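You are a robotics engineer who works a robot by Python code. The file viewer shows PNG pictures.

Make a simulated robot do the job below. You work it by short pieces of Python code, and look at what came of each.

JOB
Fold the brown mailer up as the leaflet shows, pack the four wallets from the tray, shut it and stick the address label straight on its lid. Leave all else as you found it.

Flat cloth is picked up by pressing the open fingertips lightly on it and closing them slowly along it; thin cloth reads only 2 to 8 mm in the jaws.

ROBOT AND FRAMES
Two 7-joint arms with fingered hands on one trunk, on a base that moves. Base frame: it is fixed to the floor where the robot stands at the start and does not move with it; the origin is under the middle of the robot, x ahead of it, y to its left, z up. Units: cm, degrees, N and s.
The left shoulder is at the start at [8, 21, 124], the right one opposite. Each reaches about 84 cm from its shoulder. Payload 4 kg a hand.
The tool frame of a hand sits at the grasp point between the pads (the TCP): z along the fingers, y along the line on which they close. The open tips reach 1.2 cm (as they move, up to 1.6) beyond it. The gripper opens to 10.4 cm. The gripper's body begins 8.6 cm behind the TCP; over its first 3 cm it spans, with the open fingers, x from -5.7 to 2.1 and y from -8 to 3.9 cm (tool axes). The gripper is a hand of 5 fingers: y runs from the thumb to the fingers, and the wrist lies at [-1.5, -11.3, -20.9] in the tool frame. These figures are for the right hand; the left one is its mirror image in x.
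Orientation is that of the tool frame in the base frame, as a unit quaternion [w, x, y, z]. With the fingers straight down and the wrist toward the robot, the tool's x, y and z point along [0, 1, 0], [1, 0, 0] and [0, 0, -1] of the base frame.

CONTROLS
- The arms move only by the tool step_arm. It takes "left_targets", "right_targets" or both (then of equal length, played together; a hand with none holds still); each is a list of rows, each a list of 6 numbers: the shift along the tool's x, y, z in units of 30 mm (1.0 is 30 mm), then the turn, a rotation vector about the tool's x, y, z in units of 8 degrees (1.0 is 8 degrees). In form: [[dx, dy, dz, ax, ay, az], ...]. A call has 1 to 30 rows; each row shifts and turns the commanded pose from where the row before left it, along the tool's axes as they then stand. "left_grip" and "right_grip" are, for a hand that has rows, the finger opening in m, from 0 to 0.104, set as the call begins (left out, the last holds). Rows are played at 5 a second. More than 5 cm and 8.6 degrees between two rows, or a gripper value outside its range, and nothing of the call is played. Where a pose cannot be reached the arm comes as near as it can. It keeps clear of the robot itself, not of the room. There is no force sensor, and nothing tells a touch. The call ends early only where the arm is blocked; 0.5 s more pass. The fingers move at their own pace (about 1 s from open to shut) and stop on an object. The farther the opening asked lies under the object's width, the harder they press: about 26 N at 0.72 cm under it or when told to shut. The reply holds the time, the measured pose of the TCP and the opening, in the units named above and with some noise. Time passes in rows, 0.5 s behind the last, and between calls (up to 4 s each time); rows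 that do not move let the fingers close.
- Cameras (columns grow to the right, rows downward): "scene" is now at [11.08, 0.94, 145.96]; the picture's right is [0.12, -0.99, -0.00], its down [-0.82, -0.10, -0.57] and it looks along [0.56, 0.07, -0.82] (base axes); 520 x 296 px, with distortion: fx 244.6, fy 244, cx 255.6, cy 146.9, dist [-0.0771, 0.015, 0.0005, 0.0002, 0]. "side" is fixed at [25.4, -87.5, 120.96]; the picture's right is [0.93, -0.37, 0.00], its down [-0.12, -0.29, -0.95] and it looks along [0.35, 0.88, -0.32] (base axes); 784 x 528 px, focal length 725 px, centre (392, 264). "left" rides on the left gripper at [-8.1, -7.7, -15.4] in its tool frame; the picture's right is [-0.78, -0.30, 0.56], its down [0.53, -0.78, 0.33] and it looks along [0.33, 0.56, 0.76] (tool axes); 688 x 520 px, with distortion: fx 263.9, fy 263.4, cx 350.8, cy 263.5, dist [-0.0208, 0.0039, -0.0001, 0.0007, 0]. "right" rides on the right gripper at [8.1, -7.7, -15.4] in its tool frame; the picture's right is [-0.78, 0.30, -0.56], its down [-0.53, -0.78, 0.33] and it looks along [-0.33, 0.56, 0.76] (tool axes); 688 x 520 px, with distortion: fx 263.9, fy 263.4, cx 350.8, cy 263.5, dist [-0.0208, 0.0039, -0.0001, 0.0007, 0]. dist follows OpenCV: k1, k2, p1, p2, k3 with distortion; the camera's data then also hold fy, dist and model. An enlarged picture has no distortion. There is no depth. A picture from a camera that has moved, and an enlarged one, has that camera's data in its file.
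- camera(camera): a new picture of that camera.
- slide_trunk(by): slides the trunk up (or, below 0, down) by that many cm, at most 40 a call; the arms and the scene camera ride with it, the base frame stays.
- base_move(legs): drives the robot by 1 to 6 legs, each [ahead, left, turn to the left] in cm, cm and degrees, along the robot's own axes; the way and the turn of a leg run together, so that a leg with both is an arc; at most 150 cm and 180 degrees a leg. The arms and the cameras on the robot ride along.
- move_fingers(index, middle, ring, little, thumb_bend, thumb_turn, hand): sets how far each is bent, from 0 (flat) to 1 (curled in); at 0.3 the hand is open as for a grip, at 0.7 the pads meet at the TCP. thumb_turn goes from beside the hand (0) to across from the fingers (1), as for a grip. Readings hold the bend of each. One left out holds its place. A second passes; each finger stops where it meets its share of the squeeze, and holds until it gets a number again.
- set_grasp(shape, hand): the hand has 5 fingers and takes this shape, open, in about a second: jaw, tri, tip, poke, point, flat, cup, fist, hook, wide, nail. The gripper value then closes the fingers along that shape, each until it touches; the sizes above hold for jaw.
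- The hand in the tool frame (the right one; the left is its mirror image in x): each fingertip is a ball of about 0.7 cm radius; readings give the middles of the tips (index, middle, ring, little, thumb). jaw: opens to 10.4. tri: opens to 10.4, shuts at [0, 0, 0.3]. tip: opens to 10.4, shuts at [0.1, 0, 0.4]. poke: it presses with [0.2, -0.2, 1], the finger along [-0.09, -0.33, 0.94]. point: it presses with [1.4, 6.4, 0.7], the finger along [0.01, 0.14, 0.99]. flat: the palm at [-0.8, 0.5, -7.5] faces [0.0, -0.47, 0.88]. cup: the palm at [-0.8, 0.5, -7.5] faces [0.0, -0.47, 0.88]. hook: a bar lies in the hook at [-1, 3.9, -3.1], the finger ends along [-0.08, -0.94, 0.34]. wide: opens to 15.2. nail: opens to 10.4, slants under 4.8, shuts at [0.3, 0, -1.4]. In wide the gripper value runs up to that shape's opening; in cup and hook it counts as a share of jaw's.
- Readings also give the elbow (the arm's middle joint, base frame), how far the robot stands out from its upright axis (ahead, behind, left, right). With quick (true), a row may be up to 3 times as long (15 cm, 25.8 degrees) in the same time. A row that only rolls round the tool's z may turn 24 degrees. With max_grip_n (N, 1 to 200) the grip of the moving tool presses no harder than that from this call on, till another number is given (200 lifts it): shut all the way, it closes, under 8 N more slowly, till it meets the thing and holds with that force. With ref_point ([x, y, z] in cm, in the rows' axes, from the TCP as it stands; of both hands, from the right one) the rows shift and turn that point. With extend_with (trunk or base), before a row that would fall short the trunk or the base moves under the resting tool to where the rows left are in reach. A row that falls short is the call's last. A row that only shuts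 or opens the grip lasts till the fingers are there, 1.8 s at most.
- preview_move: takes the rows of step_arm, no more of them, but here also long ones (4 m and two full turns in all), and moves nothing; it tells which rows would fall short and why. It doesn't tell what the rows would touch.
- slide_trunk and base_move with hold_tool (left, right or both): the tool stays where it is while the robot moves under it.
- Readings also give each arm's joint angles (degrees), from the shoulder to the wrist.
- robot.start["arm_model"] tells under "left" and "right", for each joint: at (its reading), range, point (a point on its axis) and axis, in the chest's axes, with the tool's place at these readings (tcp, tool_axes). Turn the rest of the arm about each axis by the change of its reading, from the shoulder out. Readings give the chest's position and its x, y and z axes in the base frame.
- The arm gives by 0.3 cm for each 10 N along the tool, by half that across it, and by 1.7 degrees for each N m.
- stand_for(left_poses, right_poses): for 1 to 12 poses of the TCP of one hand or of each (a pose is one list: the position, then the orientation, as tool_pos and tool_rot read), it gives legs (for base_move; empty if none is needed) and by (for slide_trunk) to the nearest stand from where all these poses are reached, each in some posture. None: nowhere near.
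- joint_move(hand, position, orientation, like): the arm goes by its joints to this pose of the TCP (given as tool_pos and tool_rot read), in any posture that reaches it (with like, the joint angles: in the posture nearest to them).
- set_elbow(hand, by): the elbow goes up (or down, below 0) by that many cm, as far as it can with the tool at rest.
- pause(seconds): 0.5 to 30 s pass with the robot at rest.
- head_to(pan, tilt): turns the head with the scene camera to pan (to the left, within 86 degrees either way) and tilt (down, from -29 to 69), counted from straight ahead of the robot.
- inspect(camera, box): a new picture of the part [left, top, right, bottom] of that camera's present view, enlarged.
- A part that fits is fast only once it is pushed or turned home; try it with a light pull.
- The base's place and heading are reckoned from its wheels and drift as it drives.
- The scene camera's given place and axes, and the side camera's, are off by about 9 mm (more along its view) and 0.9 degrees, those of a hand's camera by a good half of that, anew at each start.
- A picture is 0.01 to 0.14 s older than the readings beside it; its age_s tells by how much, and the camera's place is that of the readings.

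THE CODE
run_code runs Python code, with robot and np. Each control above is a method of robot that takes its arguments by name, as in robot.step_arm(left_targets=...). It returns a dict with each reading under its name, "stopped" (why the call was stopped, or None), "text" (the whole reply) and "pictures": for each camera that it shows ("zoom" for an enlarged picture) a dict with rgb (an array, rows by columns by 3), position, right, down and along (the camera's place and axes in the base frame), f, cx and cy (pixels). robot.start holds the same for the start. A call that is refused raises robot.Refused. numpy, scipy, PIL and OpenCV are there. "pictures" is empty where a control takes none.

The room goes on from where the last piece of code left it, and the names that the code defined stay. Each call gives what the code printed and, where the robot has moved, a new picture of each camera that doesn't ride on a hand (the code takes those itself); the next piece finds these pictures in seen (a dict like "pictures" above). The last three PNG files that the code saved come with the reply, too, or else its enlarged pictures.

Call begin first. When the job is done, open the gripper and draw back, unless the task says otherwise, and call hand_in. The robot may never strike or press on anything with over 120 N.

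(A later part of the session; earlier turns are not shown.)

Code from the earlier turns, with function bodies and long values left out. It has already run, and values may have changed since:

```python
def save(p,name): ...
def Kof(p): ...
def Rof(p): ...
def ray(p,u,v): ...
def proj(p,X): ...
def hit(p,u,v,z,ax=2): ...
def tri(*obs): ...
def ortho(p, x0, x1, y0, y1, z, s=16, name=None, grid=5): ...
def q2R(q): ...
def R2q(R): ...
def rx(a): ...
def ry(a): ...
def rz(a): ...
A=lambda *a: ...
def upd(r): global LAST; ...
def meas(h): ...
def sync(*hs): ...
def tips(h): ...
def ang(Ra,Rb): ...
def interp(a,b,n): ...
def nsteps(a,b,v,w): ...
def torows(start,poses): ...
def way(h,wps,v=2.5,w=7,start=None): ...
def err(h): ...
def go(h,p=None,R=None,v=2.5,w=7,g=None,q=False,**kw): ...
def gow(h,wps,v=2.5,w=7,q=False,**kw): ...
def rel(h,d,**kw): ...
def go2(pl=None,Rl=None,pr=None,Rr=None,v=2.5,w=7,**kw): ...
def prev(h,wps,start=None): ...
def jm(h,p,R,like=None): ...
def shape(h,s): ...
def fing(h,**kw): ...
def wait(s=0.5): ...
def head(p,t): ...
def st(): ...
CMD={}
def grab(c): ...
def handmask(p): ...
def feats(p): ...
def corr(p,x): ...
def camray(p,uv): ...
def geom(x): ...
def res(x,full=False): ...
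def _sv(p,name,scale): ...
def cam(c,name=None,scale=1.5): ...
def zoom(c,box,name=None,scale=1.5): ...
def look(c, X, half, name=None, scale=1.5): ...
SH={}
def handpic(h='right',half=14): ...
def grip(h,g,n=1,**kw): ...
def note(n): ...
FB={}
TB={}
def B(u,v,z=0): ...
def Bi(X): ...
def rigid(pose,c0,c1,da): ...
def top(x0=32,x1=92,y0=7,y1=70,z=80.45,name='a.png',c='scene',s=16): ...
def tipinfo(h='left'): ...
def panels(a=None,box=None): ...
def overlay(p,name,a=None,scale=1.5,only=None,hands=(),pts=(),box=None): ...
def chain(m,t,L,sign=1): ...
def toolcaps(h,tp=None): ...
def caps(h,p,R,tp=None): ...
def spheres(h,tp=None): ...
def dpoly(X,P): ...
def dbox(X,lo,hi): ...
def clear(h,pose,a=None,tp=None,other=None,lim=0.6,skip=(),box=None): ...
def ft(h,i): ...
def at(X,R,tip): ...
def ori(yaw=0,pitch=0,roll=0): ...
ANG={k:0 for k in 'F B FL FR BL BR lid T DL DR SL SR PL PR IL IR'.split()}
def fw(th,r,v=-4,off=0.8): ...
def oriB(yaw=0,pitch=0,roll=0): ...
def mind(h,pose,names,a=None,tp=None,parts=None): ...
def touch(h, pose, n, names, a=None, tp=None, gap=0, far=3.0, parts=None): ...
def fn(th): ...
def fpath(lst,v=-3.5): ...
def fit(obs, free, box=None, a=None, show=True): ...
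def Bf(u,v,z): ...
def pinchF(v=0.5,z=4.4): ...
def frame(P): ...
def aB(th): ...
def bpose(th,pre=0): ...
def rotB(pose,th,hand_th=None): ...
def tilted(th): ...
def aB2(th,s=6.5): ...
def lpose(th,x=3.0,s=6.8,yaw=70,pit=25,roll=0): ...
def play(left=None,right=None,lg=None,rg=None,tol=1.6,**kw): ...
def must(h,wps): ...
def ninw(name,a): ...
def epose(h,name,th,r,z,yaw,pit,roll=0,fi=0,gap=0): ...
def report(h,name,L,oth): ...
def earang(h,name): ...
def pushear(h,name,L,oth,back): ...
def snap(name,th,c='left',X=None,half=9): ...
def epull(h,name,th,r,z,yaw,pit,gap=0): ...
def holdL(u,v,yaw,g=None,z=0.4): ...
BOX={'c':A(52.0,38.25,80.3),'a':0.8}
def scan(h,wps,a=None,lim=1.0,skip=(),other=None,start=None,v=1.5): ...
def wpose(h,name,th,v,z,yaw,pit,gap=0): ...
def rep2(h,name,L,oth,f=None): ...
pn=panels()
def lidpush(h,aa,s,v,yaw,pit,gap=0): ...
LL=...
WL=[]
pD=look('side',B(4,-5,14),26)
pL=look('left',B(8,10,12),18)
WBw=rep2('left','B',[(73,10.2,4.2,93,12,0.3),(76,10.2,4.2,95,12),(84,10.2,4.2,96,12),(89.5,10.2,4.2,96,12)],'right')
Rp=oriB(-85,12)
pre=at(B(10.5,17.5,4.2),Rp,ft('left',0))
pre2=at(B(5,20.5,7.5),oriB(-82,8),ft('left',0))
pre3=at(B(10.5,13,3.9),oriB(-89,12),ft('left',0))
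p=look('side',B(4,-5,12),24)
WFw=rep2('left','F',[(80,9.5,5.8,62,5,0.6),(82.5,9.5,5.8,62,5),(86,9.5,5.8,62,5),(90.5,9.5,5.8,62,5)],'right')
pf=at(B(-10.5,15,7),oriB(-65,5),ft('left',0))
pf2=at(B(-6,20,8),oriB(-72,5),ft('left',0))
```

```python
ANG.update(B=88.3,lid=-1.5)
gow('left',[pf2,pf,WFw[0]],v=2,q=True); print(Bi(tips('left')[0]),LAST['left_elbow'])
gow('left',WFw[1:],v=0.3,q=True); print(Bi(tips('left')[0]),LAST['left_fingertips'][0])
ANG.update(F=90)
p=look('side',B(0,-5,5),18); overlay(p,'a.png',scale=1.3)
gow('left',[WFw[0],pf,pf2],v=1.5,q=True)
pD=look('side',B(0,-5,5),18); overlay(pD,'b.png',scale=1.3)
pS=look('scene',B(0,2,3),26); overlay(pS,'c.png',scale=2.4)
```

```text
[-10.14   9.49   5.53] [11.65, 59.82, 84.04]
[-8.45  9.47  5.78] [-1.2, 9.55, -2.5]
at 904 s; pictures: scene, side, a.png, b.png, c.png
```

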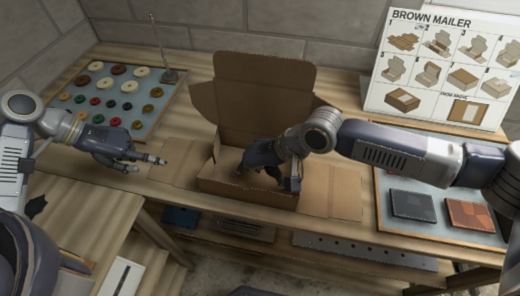

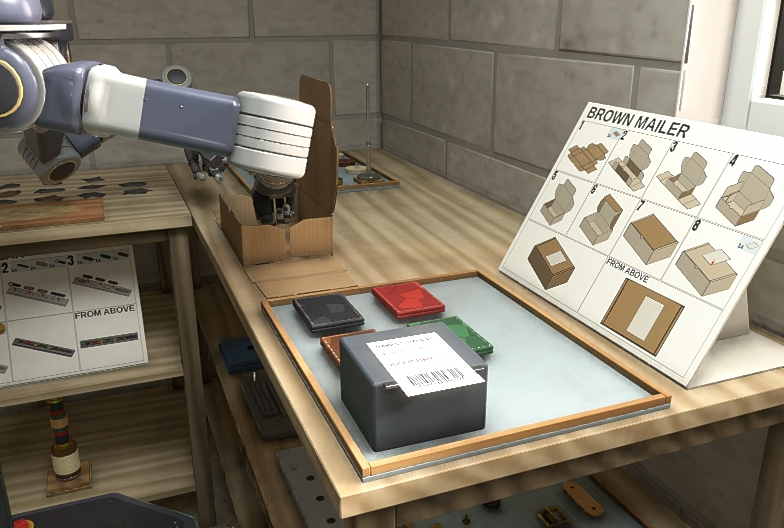

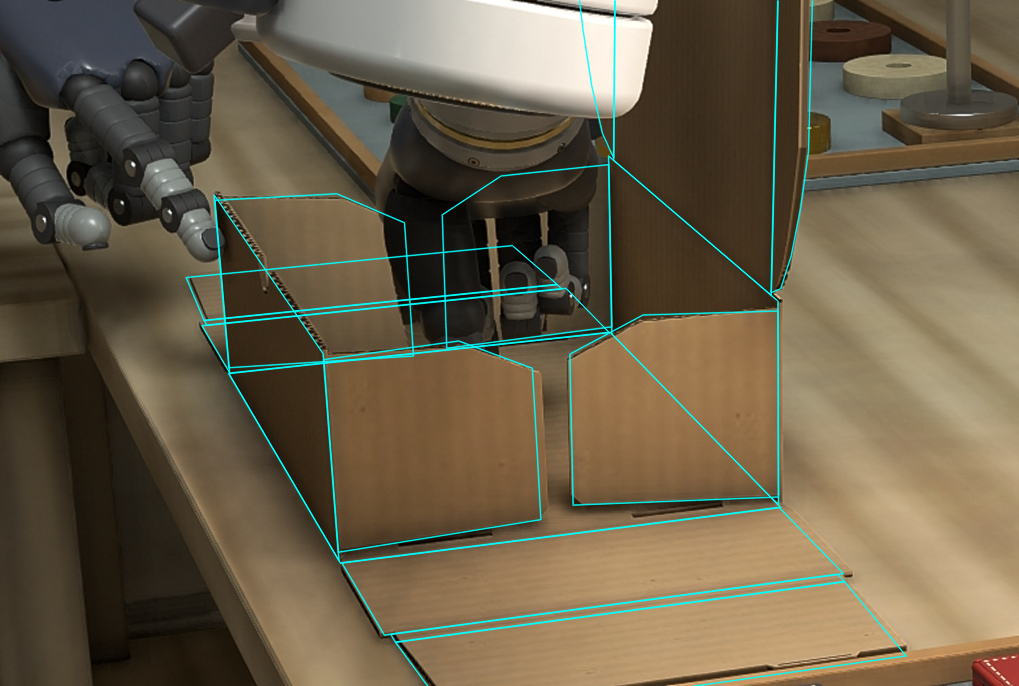

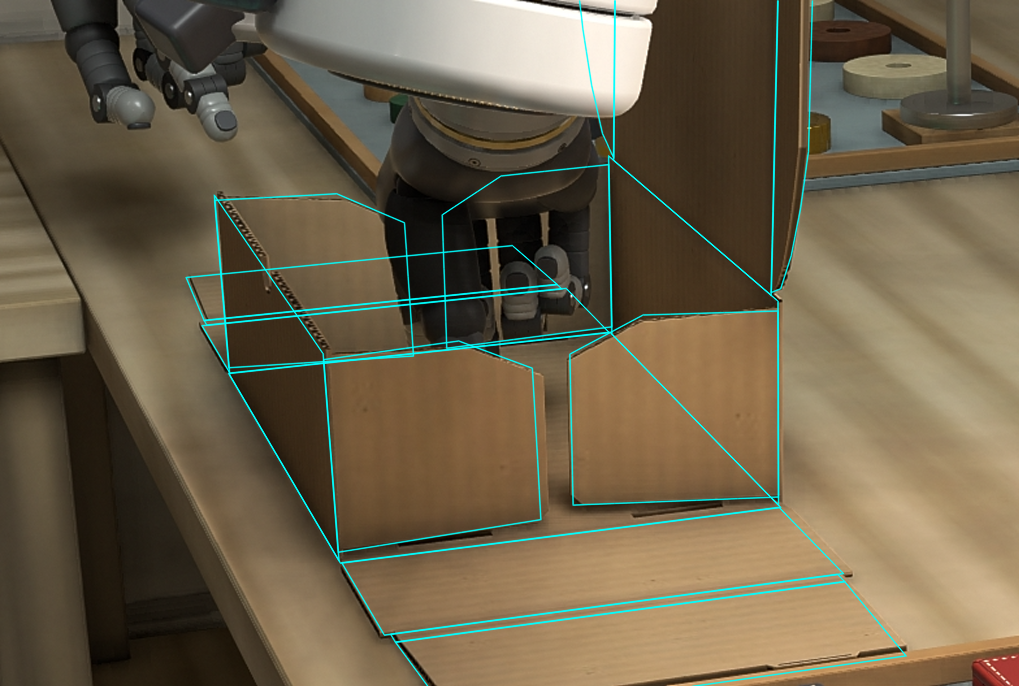

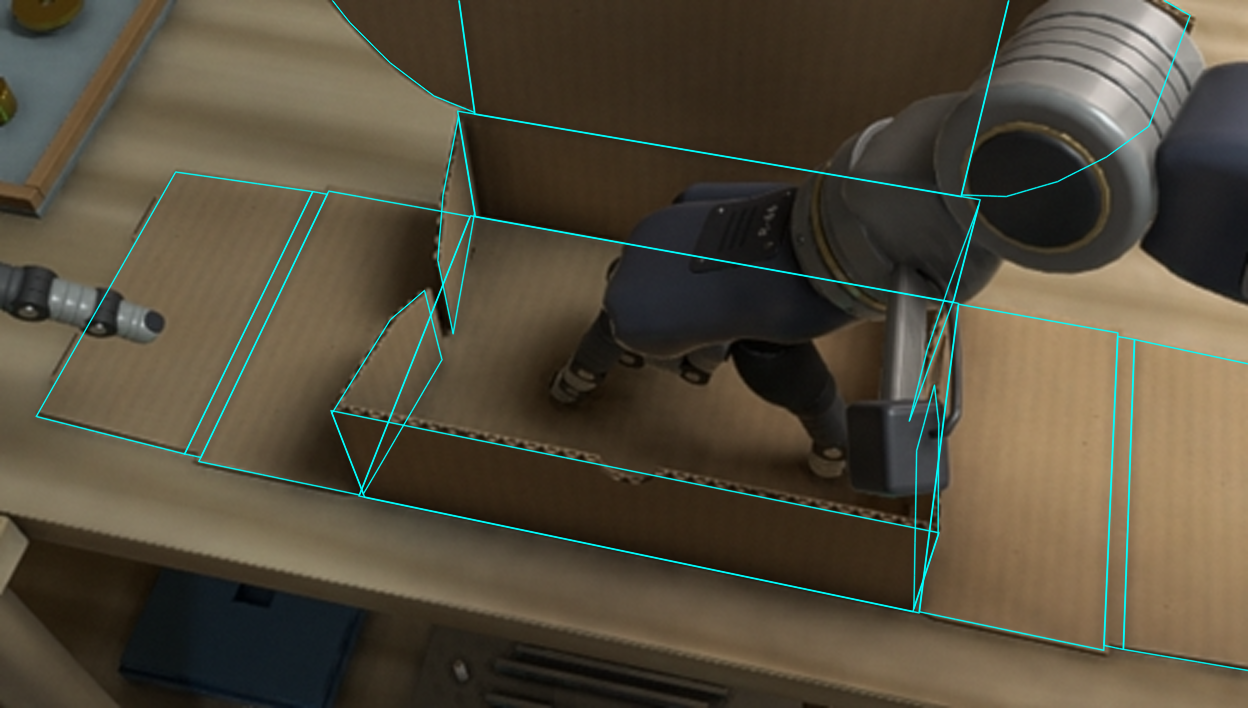

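```python
ANG.update(F=91)
rel('right',[0,0,1.5],v=1,q=True)
r=upd(robot.slide_trunk(by=10,hold_tool='both')); print(r.get('stopped'),LAST['left_elbow'],LAST['right_elbow'],LAST['chest position'],err('left'),err('right'))
p=cam('scene','a.png',2.0)
ortho(p,0,50,45,85,80.6,s=16,name='b.png')
```

```text
None [14.09, 70.03, 99.45] [42.57, -2.11, 111.48] [8.91, 29.75, 121.96] (array([ 0.01, -0.05, -0.17]), np.float64(0.16)) (array([ 0.1 ,  0.22, -0.15]), np.float64(0.13))
at 910 s; pictures: scene, side, a.png, b.png
```

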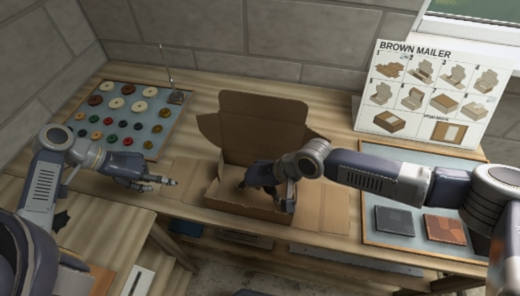

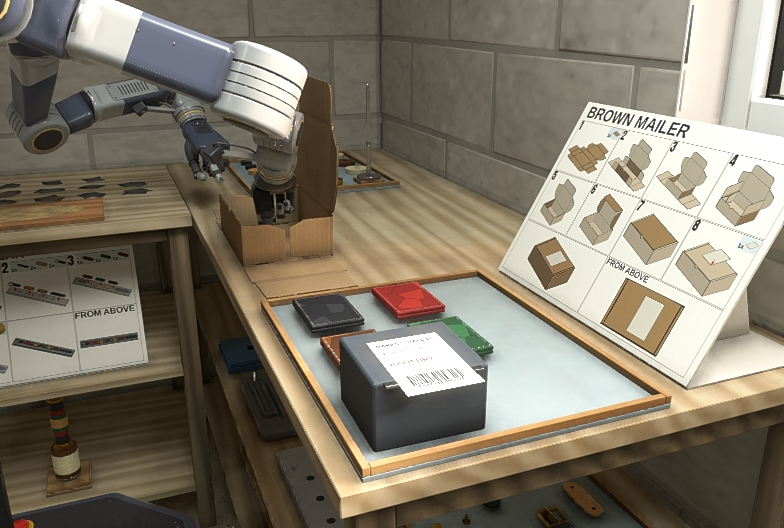

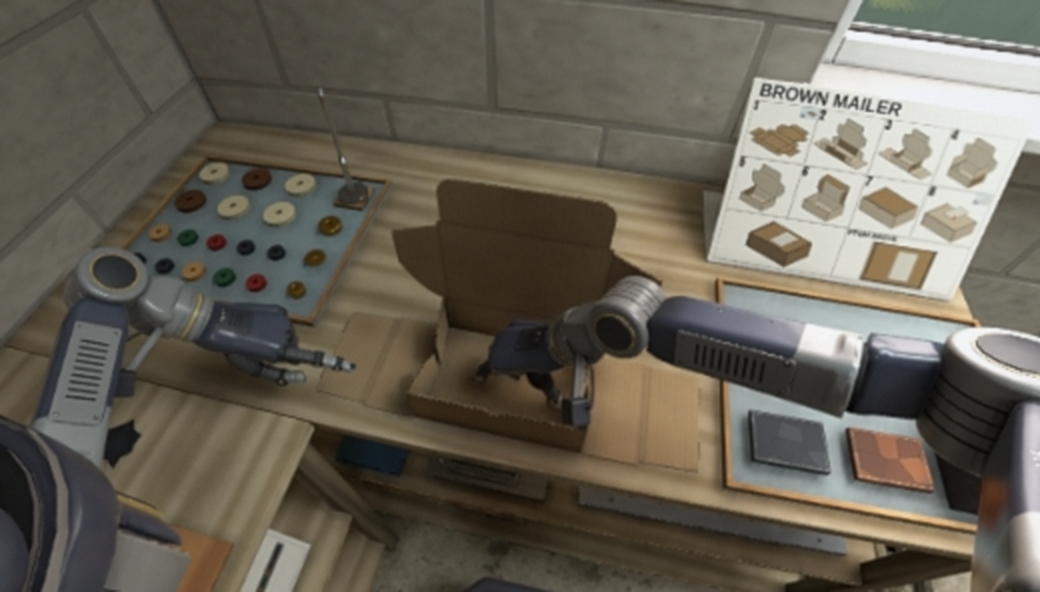

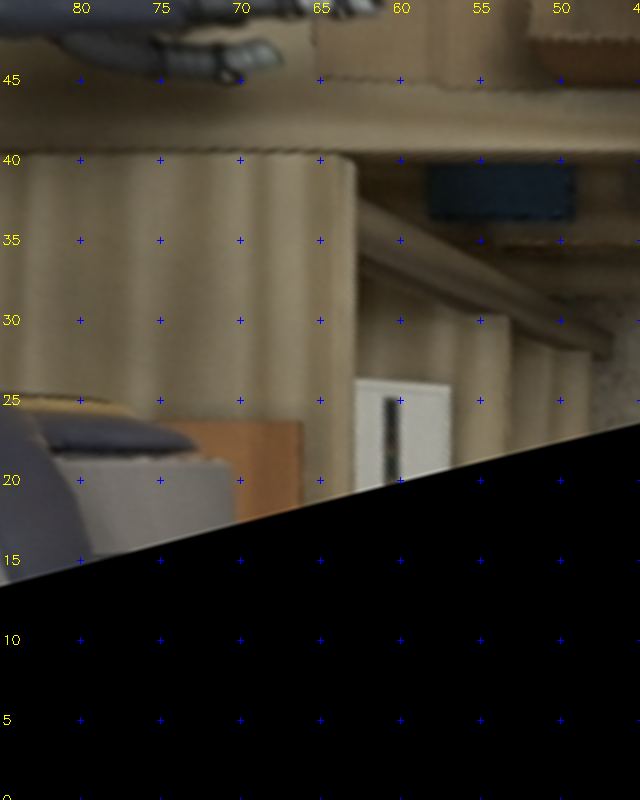

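```python
wr=(B(-1.5,-2.5,0.3),oriB(85))
gow('right',[(wr[0]+A(0,0,1.6),wr[1])],q=True); gow('right',[wr],v=0.4)
rel('left',[0,0,6],q=True)
shape('left','jaw'); grip('left',3.5,5,max_grip_n=200); print(LAST['left_fingertips'])
w1=(B(-1.1,11.0,4.3),oriB(-90)); w0=(w1[0]+A(0,0,7),w1[1]); w2=(B(-1.1,11.6,4.3),oriB(-90))
scan('left',[w0,w1],other=CMD['right'],lim=1.2); print(prev('left',[w0,w1,w2])[:200])
print(SH.keys() if isinstance(SH,dict) else SH); print(SH['jaw'] if 'jaw' in SH else ''); print(FB); print(TB)
```

```text
right at [50.62 35.92 81.01] err [0.07 0.16 0.41] 0.29
[[-0.6, 2.46, 0.37], [1.06, 2.45, 0.42], [2.8, 2.67, 0.02], [4.33, 2.76, -1.24], [0.1, -2.57, 0.31]]
  near ([-1.1, 11.0, 7.1], 'md1/other palm:3.7')
  near ([-1.1, 11.0, 5.7], 'md3/BL:1.2 md3/FL:1.2 md1/other palm:3.4')
  near ([-1.1, 11.0, 4.3], 'md3/BL:1.1 md3/FL:1.2 md2/other ix1:3.2')
every row is in reach
left fingertips at the last pose, as now bent (base frame): [[50.4, 47.4, 84.1], [52.1, 47.3, 84.1], [53.8, 47.2, 84.5], [55.3, 47.1, 85.7], [51.1, 52.4, 84.2]]
dict_keys(['jaw', 'jaw0', 'nail', 'nail4', 'nail2', 'nail0', 'poke', 'point', 'flat', 'hook', 'wide', 'cup'])
([0.3, 0.3, 0.3, 0.3, 0.3, 0.97], array([[ 0.61,  5.76,  0.32],
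       [-1.05,  5.87,  0.37],
       [-2.82,  5.94, -0.03],
       [-4.33,  5.73, -1.92],
       [-0.03, -5.87,  0.14]]))
{0: array([[ 0.95,  8.28, -1.1 ],
       [-1.12, 10.58, -1.9 ],
       [-3.33,  9.8 , -2.39],
       [-5.11,  7.04, -2.88],
       [ 0.25, -7.88, -0.82]]), 0.1: array([[ 1.04,  8.37, -1.19],
       [-1.13,  9.31, -0.81],
       [-2.98,  8.56, -1.36],
       [-5.07,  7.12, -3.01],
       [ 0.25, -7.88, -0.82]]), 0.2: array([[ 0.77,  7.26, -0.4 ],
       [-1.13,  7.6 , -0.03],
       [-2.89,  7.31, -0.48],
       [-4.71,  6.45, -2.36],
       [ 0.25, -7.88, -0.82]]), 0.3: array([[ 0.56,  5.65,  0.24],
       [-1.16,  5.83,  0.37],
       [-2.69,  5.97,  0.02],
       [-4.28,  5.59, -1.87],
       [ 0.25, -7.88, -0.82]]), 0.4: array([[ 0.63,  4.66,  0.42],
       [-1.12,  4.61,  0.37],
       [-2.55,  4.76, -0.06],
       [-4.17,  4.34, -1.29],
       [ 0.25, -7.88, -0.82]]), 0.5: array([[ 0.64,  3.34,  0.43],
       [-1.13,  3.42,  0.47],
       [-2.65,  3.43, -0.05],
       [-4.54,  4.69, -1.4 ],
       [ 0.25, -7.88, -0.82]]), 0.6: array([[ 0.54,  2.02,  0.36],
       [-1.06,  1.93,  0.44],
       [-2.79,  2.09,  0.04],
       [-4.27,  2.34, -1.22],
       [ 0.25, -7.88, -0.82]]), 0.7: array([[ 0.6 ,  0.69,  0.34],
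       [-1.12,  0.69,  0.43],
       [-2.73,  0.84,  0.02],
       [-4.35,  0.99, -1.18],
       [ 0.25, -7.88, -0.82]]), 0.8: array([[ 0.38, -1.06, -1.25],
       [-1.  , -1.  , -1.62],
       [-2.44, -1.05, -2.04],
       [-3.64, -0.95, -2.73],
       [ 0.25, -7.88, -0.82]]), 0.9: array([[ 0.44, -1.66, -3.81],
       [-0.88, -1.44, -3.89],
       [-2.38, -1.72, -4.21],
       [-3.39, -1.51, -4.91],
       [ 0.25, -7.88, -0.82]]), 1.0: array([[ 0.47, -0.59, -5.7 ],
       [-0.93, -0.66, -5.84],
       [-2.49, -1.03, -6.25],
       [-3.6 , -1.08, -6.61],
       [ 0.25, -7.88, -0.82]])}
{(1, 0): array([ 0.25, -7.88, -0.82]), (1, 0.3): array([-0.03, -5.91,  0.23]), (1, 0.5): array([ 0.05, -5.01,  0.31]), (1, 0.7): array([-0.21, -1.74,  0.53]), (1, 1): array([ 0.52,  1.74, -0.47]), (0.75, 0): array([ 3.97, -7.28, -1.04]), (0.75, 0.3): array([ 3.79, -6.05, -0.34]), (0.75, 0.5): array([ 3.49, -5.12, -0.19]), (0.75, 0.7): array([ 3.19, -1.6 ,  0.19]), (0.75, 1): array([ 2.68,  3.47, -3.25]), (0.5, 0): array([ 7.84, -6.21, -3.01]), (0.5, 0.3): array([ 7.1 , -5.6 , -2.06]), (0.5, 0.5): array([ 6.98, -4.5 , -1.68]), (0.5, 0.7): array([ 6.25, -1.94, -0.99]), (0.5, 1): array([ 3.42,  3.57, -3.62]), (0.25, 0): array([ 9.6 , -5.9 , -5.56]), (0.25, 0.3): array([ 9.59, -4.4 , -4.78]), (0.25, 0.5): array([ 8.95, -2.09, -4.07]), (0.25, 0.7): array([ 7.96,  0.33, -3.36]), (0.25, 1): array([ 3.73,  4.04, -4.52]), (0, 0): array([10.86, -3.69, -8.52]), (0, 0.3): array([10.79, -2.78, -8.02]), (0, 0.5): array([10.09, -0.4 , -7.56]), (0, 0.7): array([ 9.19,  1.78, -6.59]), (0, 1): array([ 5.24,  4.24, -5.31])}
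at 919 s; pictures: scene, side
```

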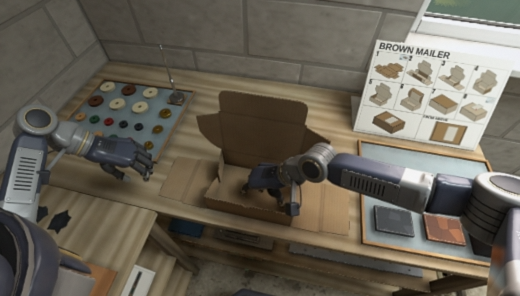

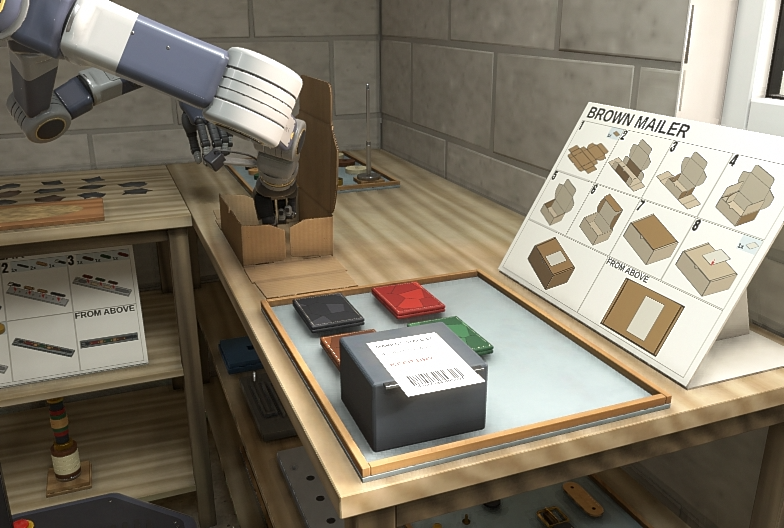

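```python
Rj=oriB(-86.5)
w1=(B(-1.2,11.0,4.3),Rj); w0=(w1[0]+A(0,0,7),Rj); w2=(B(-1.2,13.0,4.3),Rj)
gow('left',[w0],q=True); gow('left',[w1],v=1.2,q=True); gow('left',[w2],v=0.3,q=True)
print(np.round([Bi(x) for x in tips('left')],2))
gow('left',[(B(-1.2,12,4.3),Rj),(B(-1.2,12,11),Rj),(B(-1.2,19,13),Rj)],v=1.2,q=True)
ANG.update(FL=92,BL=92)
pS=look('scene',B(0,9,3),14); overlay(pS,'a.png',scale=2)
pL=look('left',B(0,10,3),14); overlay(pL,'b.png',scale=1.6)
```

```text
[[-1.58 10.46  3.88]
 [ 0.07 10.57  3.84]
 [ 1.83 10.55  4.18]
 [ 3.35 10.46  5.5 ]
 [-1.2  15.52  3.96]]
at 930 s; pictures: scene, side, a.png, b.png
```

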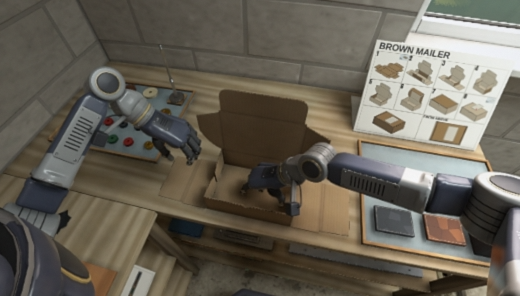

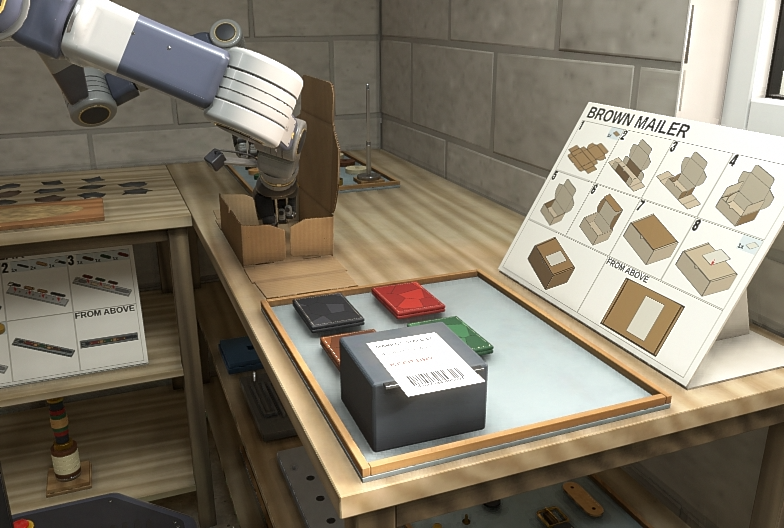

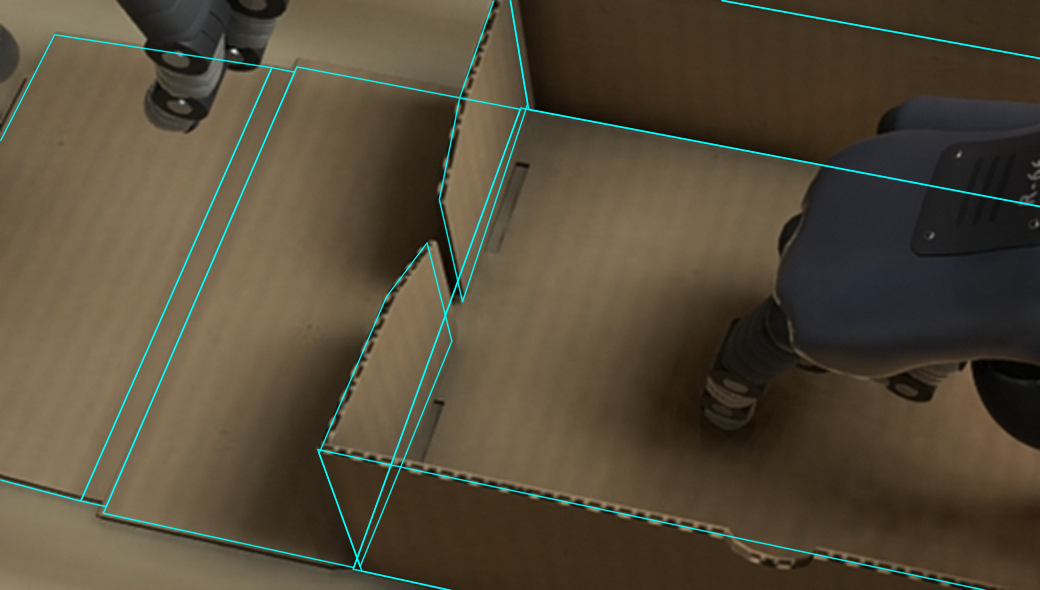

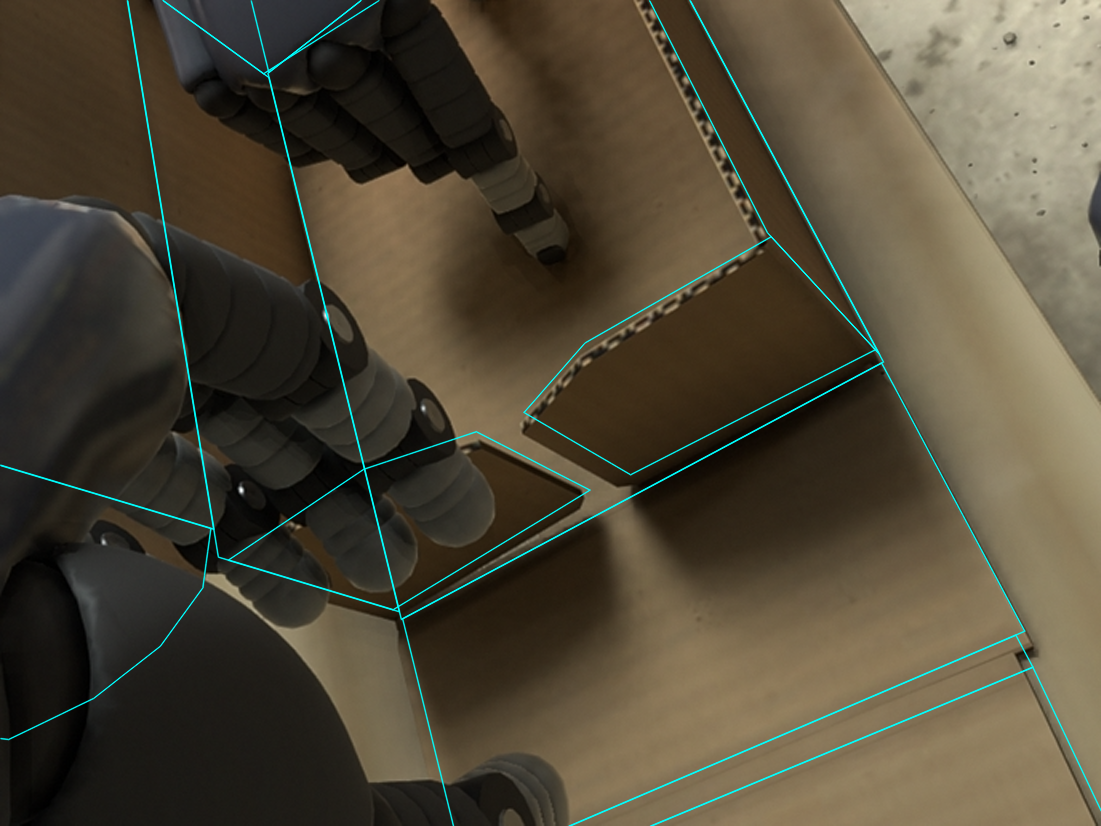

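```python
for k in ('nail','nail4','nail2','nail0'): print(k,SH[k])
rel('left',[0,8,0],q=True)
rel('right',[0,0,2],v=1,q=True)
wr=(B(-1.0,2.0,0.3),oriB(88)); print(clear('right',(wr[0]+A(0,0,1),wr[1]),lim=1.5,skip=['base']))
gow('right',[(wr[0]+A(0,0,1.8),wr[1])],q=True); gow('right',[wr],v=0.4)
shape('left','nail'); grip('left',4,5); fing('left',index=1.0); wait(0.5); print(LAST['left_fingertips'],LAST['left_bend'])
```

```text
nail ([0.32, 0.92, 0.94, 0.94, 0.33, 0.98], array([[ 0.05,  5.49,  0.27],
       [-0.95, -0.53, -4.6 ],
       [-2.52, -0.74, -5.26],
       [-3.58, -0.89, -5.82],
       [-0.05, -5.24,  0.38]]))
nail4 ([0.63, 0.93, 0.95, 0.96, 0.41, 1.0], array([[ 0.1 ,  2.79, -1.31],
       [-0.83, -0.45, -4.69],
       [-2.43, -0.67, -5.49],
       [-3.68, -0.88, -6.19],
       [ 0.08, -2.73, -1.55]]))
nail2 ([0.73, 0.93, 0.95, 0.96, 0.5, 1.0], array([[ 0.28,  1.51, -1.37],
       [-0.83, -0.45, -4.69],
       [-2.43, -0.67, -5.49],
       [-3.64, -0.76, -6.2 ],
       [ 0.21, -1.72, -1.48]]))
nail0 ([0.77, 0.93, 0.96, 0.96, 0.51, 1.0], array([[ 0.46,  0.33, -1.48],
       [-0.86, -0.42, -4.83],
       [-2.53, -0.7 , -5.56],
       [-3.54, -0.77, -6.23],
       [ 0.22, -0.76, -1.46]]))
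ix3/table:0.2
right at [51.23 40.32 81.06] err [0.16 0.07 0.46] 0.25
[[-0.47, -0.89, -4.79], [0.81, -0.3, -4.69], [2.43, -0.67, -5.49], [3.5, -0.79, -6.2], [-0.08, -2.79, -1.54]] [0.94, 0.93, 0.95, 0.96, 0.43, 1.0]
at 942 s; pictures: scene, side
```

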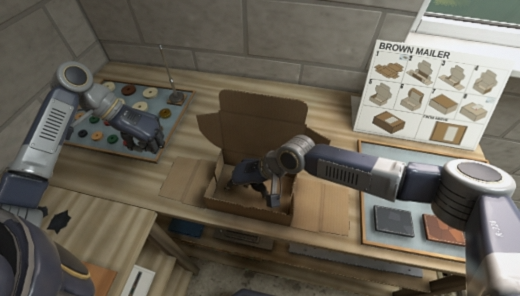

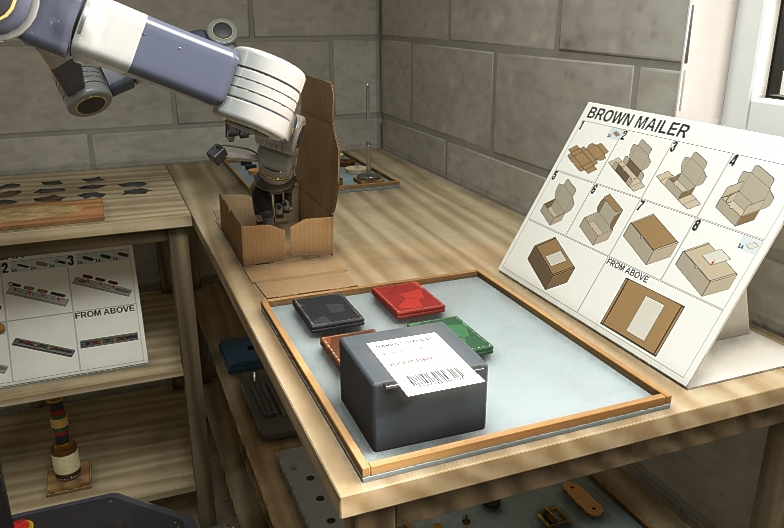

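```python
Rn=oriB(-90,-5); tn=ft('left',4).copy()
def np_(u,v,z): return at(B(u,v,z),Rn,tn)
print(clear('left',np_(-0.8,28.3,0.8),lim=2.0,other=CMD['right']))
must('left',[np_(-0.8,28.3,5),np_(-0.8,28.3,0.35),np_(-0.8,26.8,0.35)])
gow('left',[np_(-0.8,28.3,5),np_(-0.8,28.3,1.2)],q=True); gow('left',[np_(-0.8,28.3,0.35)],v=0.3,q=True)
print(Bi(tips('left')[4]),err('left'))
pL=look('left',B(-0.8,27,0.5),6); overlay(pL,'b.png',scale=1.4)
pS=look('scene',B(-0.8,26,1),8); overlay(pS,'a.png',scale=2)
```

```text
th3/table:0 th3/IL:0.7 md1/IL:1 md2/IL:1 md3/IL:1.1 ix2/IL:1.2 ix3/IL:1.3 ix1/IL:1.4 rg1/IL:1.7
[-0.94 28.35  0.44] (array([-0.12,  0.04,  0.1 ]), np.float64(0.4))
at 949 s; pictures: scene, side, b.png, a.png
```

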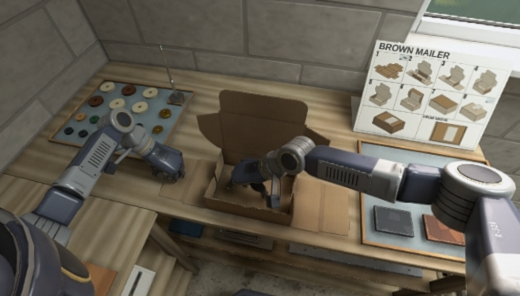

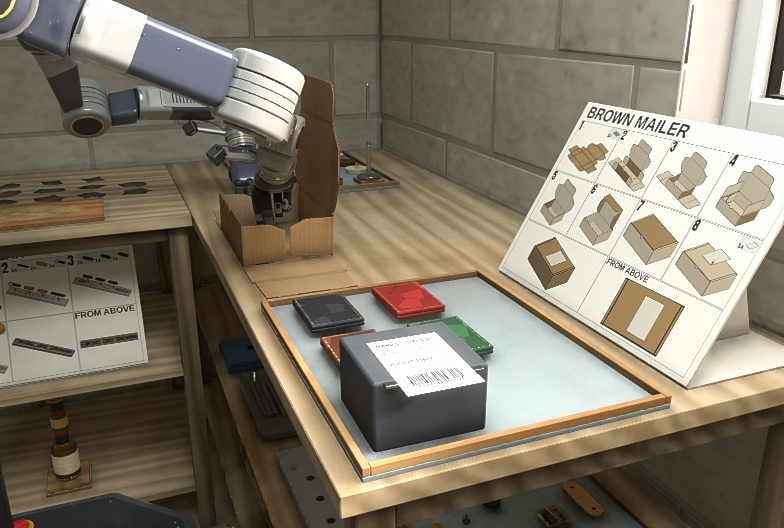

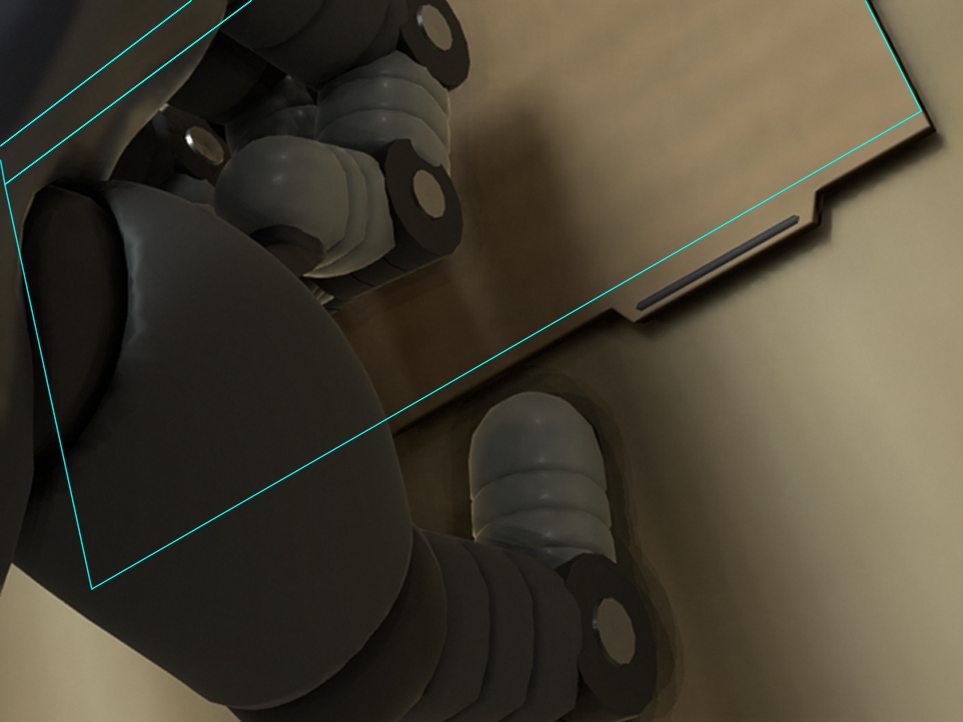

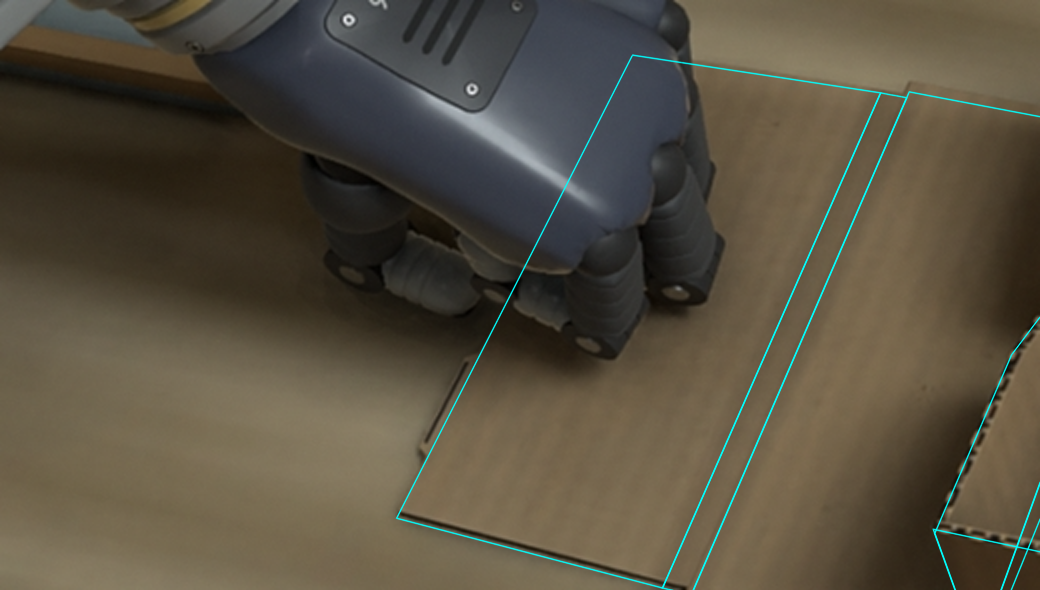

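```python
gow('left',[np_(-0.8,28.3,0.2)],v=0.2,q=True); print(Bi(tips('left')[4]),err('left'),LAST['left_fingertips'][4])
gow('left',[np_(-0.8,27.0,0.2)],v=0.2,q=True); print(Bi(tips('left')[4]),err('left'),LAST['left_fingertips'][4])
pL=look('left',B(-0.8,27,0.5),6); overlay(pL,'a.png',scale=1.2)
gow('left',[np_(-0.8,26.8,0.5),np_(-0.8,26.7,1.0),np_(-0.8,26.55,1.8)],v=0.2,q=True); print(Bi(tips('left')[4]),err('left'),LAST['left_fingertips'][4])
pL=look('left',B(-0.8,27,1.5),6); overlay(pL,'b.png',scale=1.2)
pS=look('scene',B(-0.8,22,1),12); overlay(pS,'c.png',scale=2)
```

```text
[-0.93 28.35  0.43] (array([-0.11,  0.05,  0.23]), np.float64(0.42)) [-0.08, -2.79, -1.54]
[-0.69 27.53  0.58] (array([0.09, 0.51, 0.4 ]), np.float64(0.49)) [-0.03, -2.81, -1.51]
[-0.9  27.04  1.7 ] (array([0.06, 0.26, 0.02]), np.float64(0.46)) [-0.21, -3.0, -1.41]
at 957 s; pictures: scene, side, a.png, b.png, c.png
```

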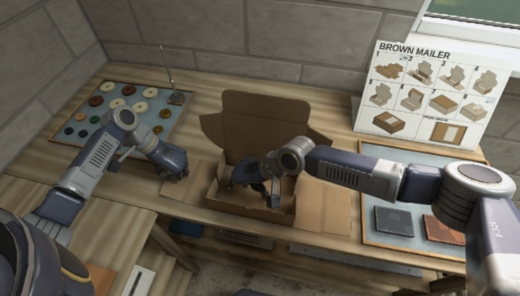

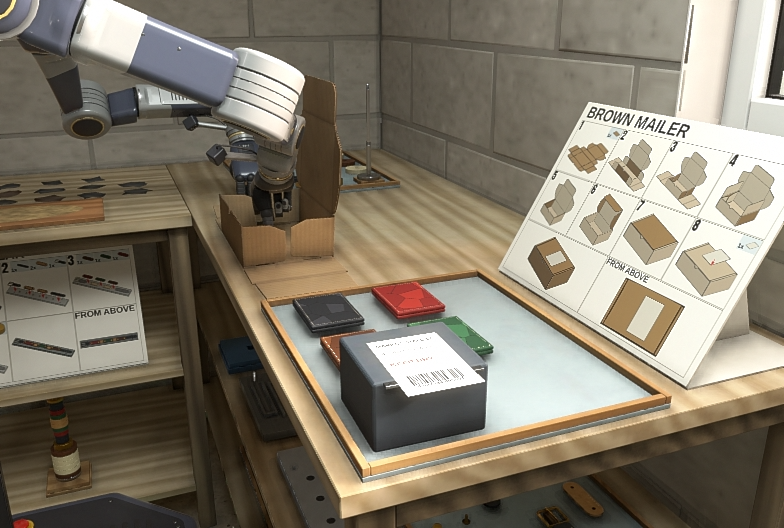

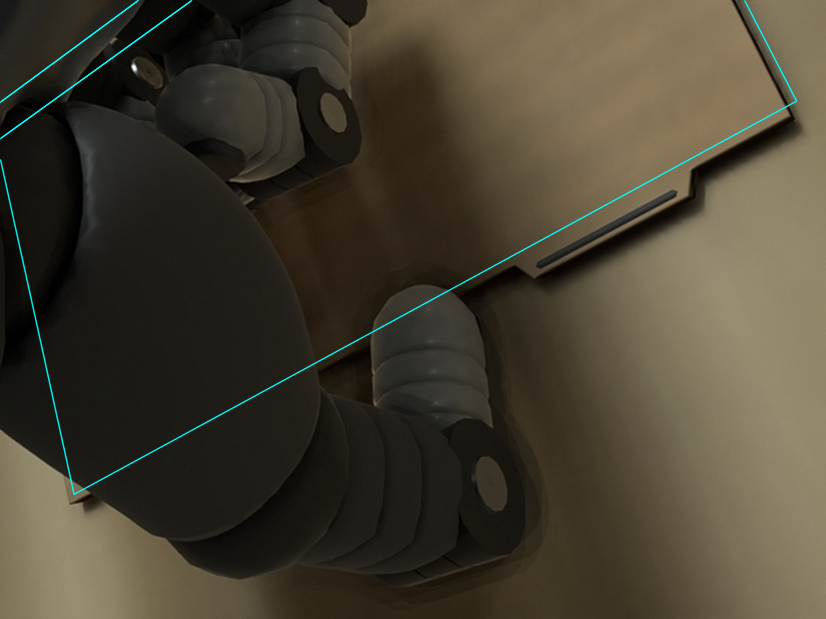

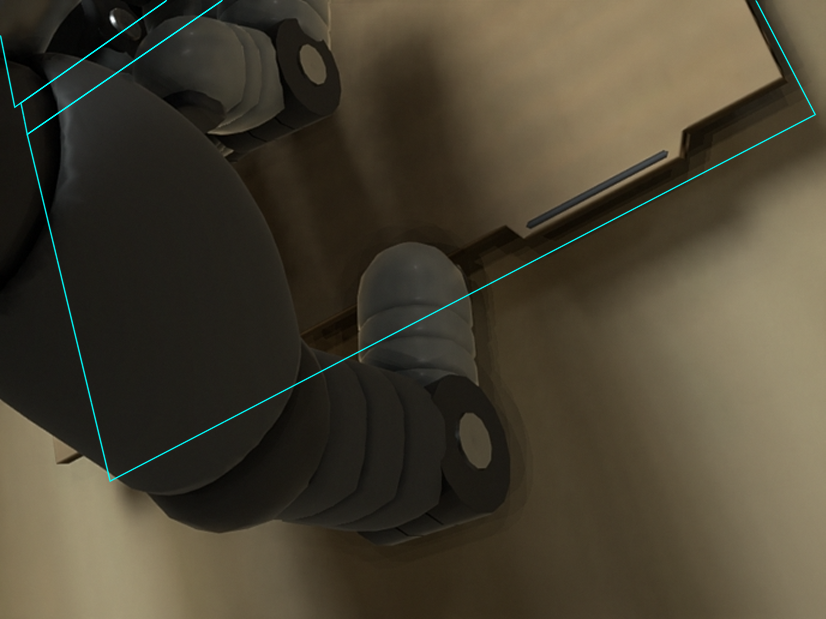

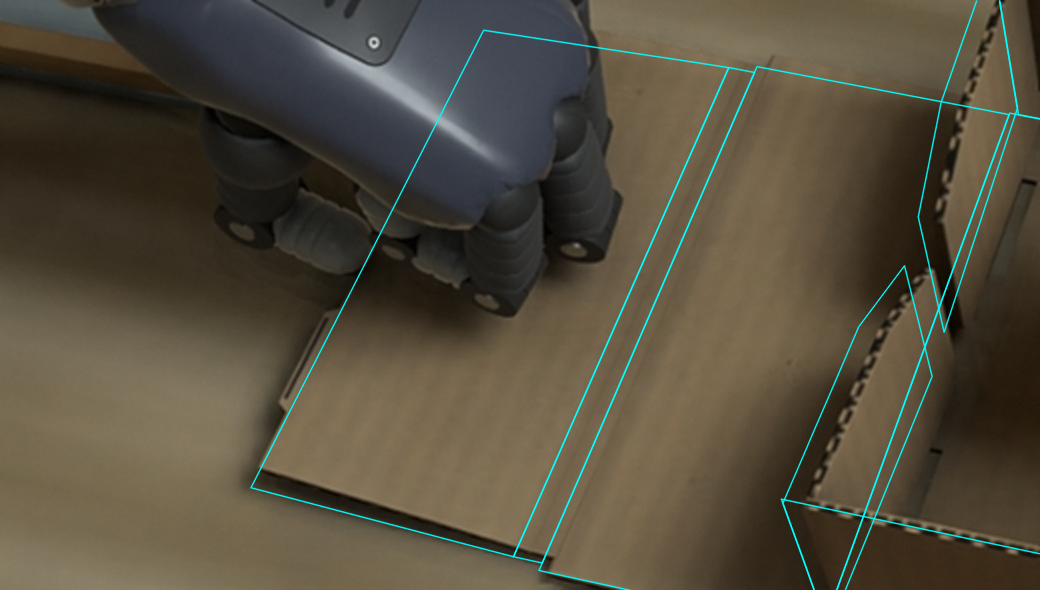

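```python
def px(p,u,v,s): return (p,(u+0.5)/s-0.5,(v+0.5)/s-0.5)
X=tri(px(pS,262,468,2),px(pL,784,78,1.2)); print(X, Bi(X[0]) if isinstance(X,tuple) else Bi(X))
X=tri(px(pS,281,403,2),px(pL,682,157,1.2)); print(X, Bi(X[0]) if isinstance(X,tuple) else Bi(X))
pD=look('side',B(-3,20,1),12,'a.png')
print(err('right'),LAST['right_fingertips'])
```

```text
(array([45.22, 64.72, 81.23]), [0.11, 0.11]) [-7.   26.43  0.93]
(array([46.97, 65.02, 81.25]), [0.1, 0.1]) [-5.25 26.74  0.95]
(array([0.1 , 0.3 , 0.49]), np.float64(0.46)) [[0.04, 5.44, 0.32], [-0.94, -0.38, -4.65], [-2.46, -0.67, -5.55], [-3.58, -0.81, -6.22], [0.2, -5.84, -0.03]]
at 960 s; pictures: a.png
```

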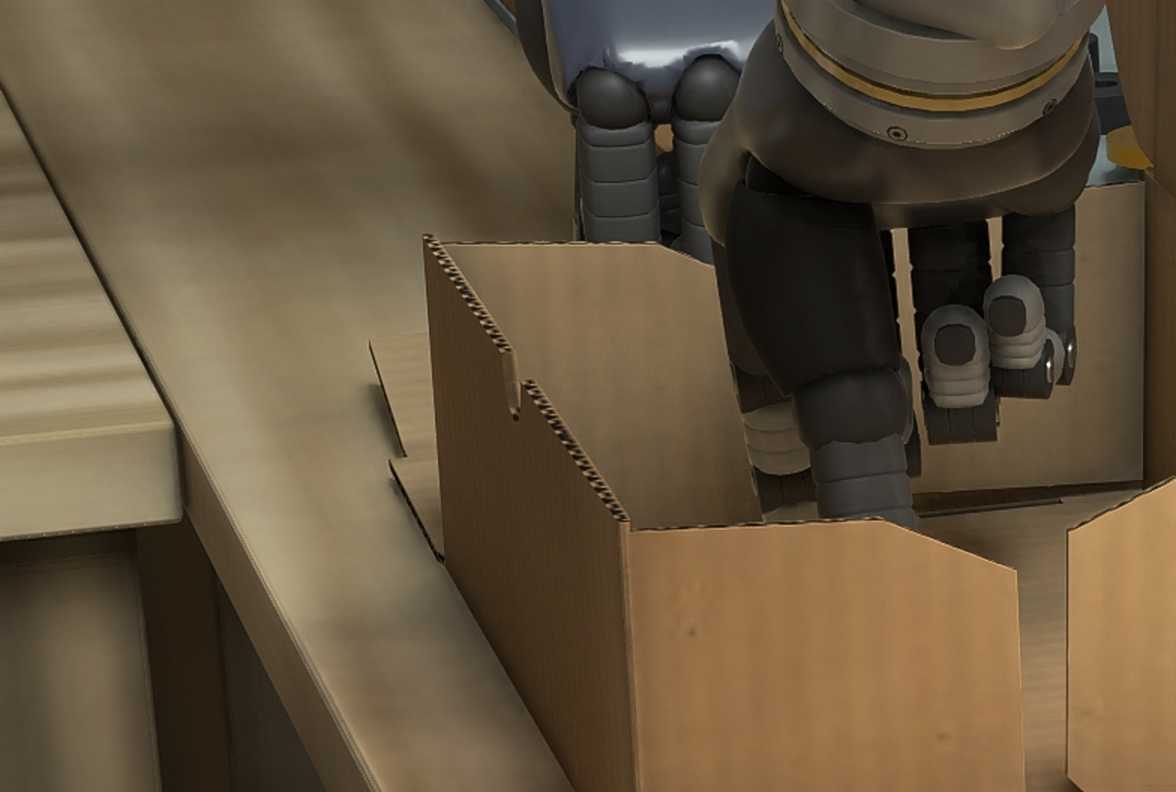

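```python
gow('left',[np_(-0.8,26.45,2.5),np_(-0.8,26.3,3.2),np_(-0.8,26.1,3.9)],v=0.2,q=True); print(Bi(tips('left')[4]),err('left'),LAST['left_fingertips'][4])
pL=look('left',B(-0.8,27,3),7); overlay(pL,'b.png',scale=1.2)
pS=look('scene',B(-0.8,18,1),16); overlay(pS,'c.png',scale=2)
pD=look('side',B(-3,20,1),12,'a.png')
```

```text
[-0.94 26.62  3.6 ] (array([-0.12,  0.27, -0.11]), np.float64(0.46)) [-0.07, -3.02, -1.34]
at 966 s; pictures: scene, side, b.png, c.png, a.png
```

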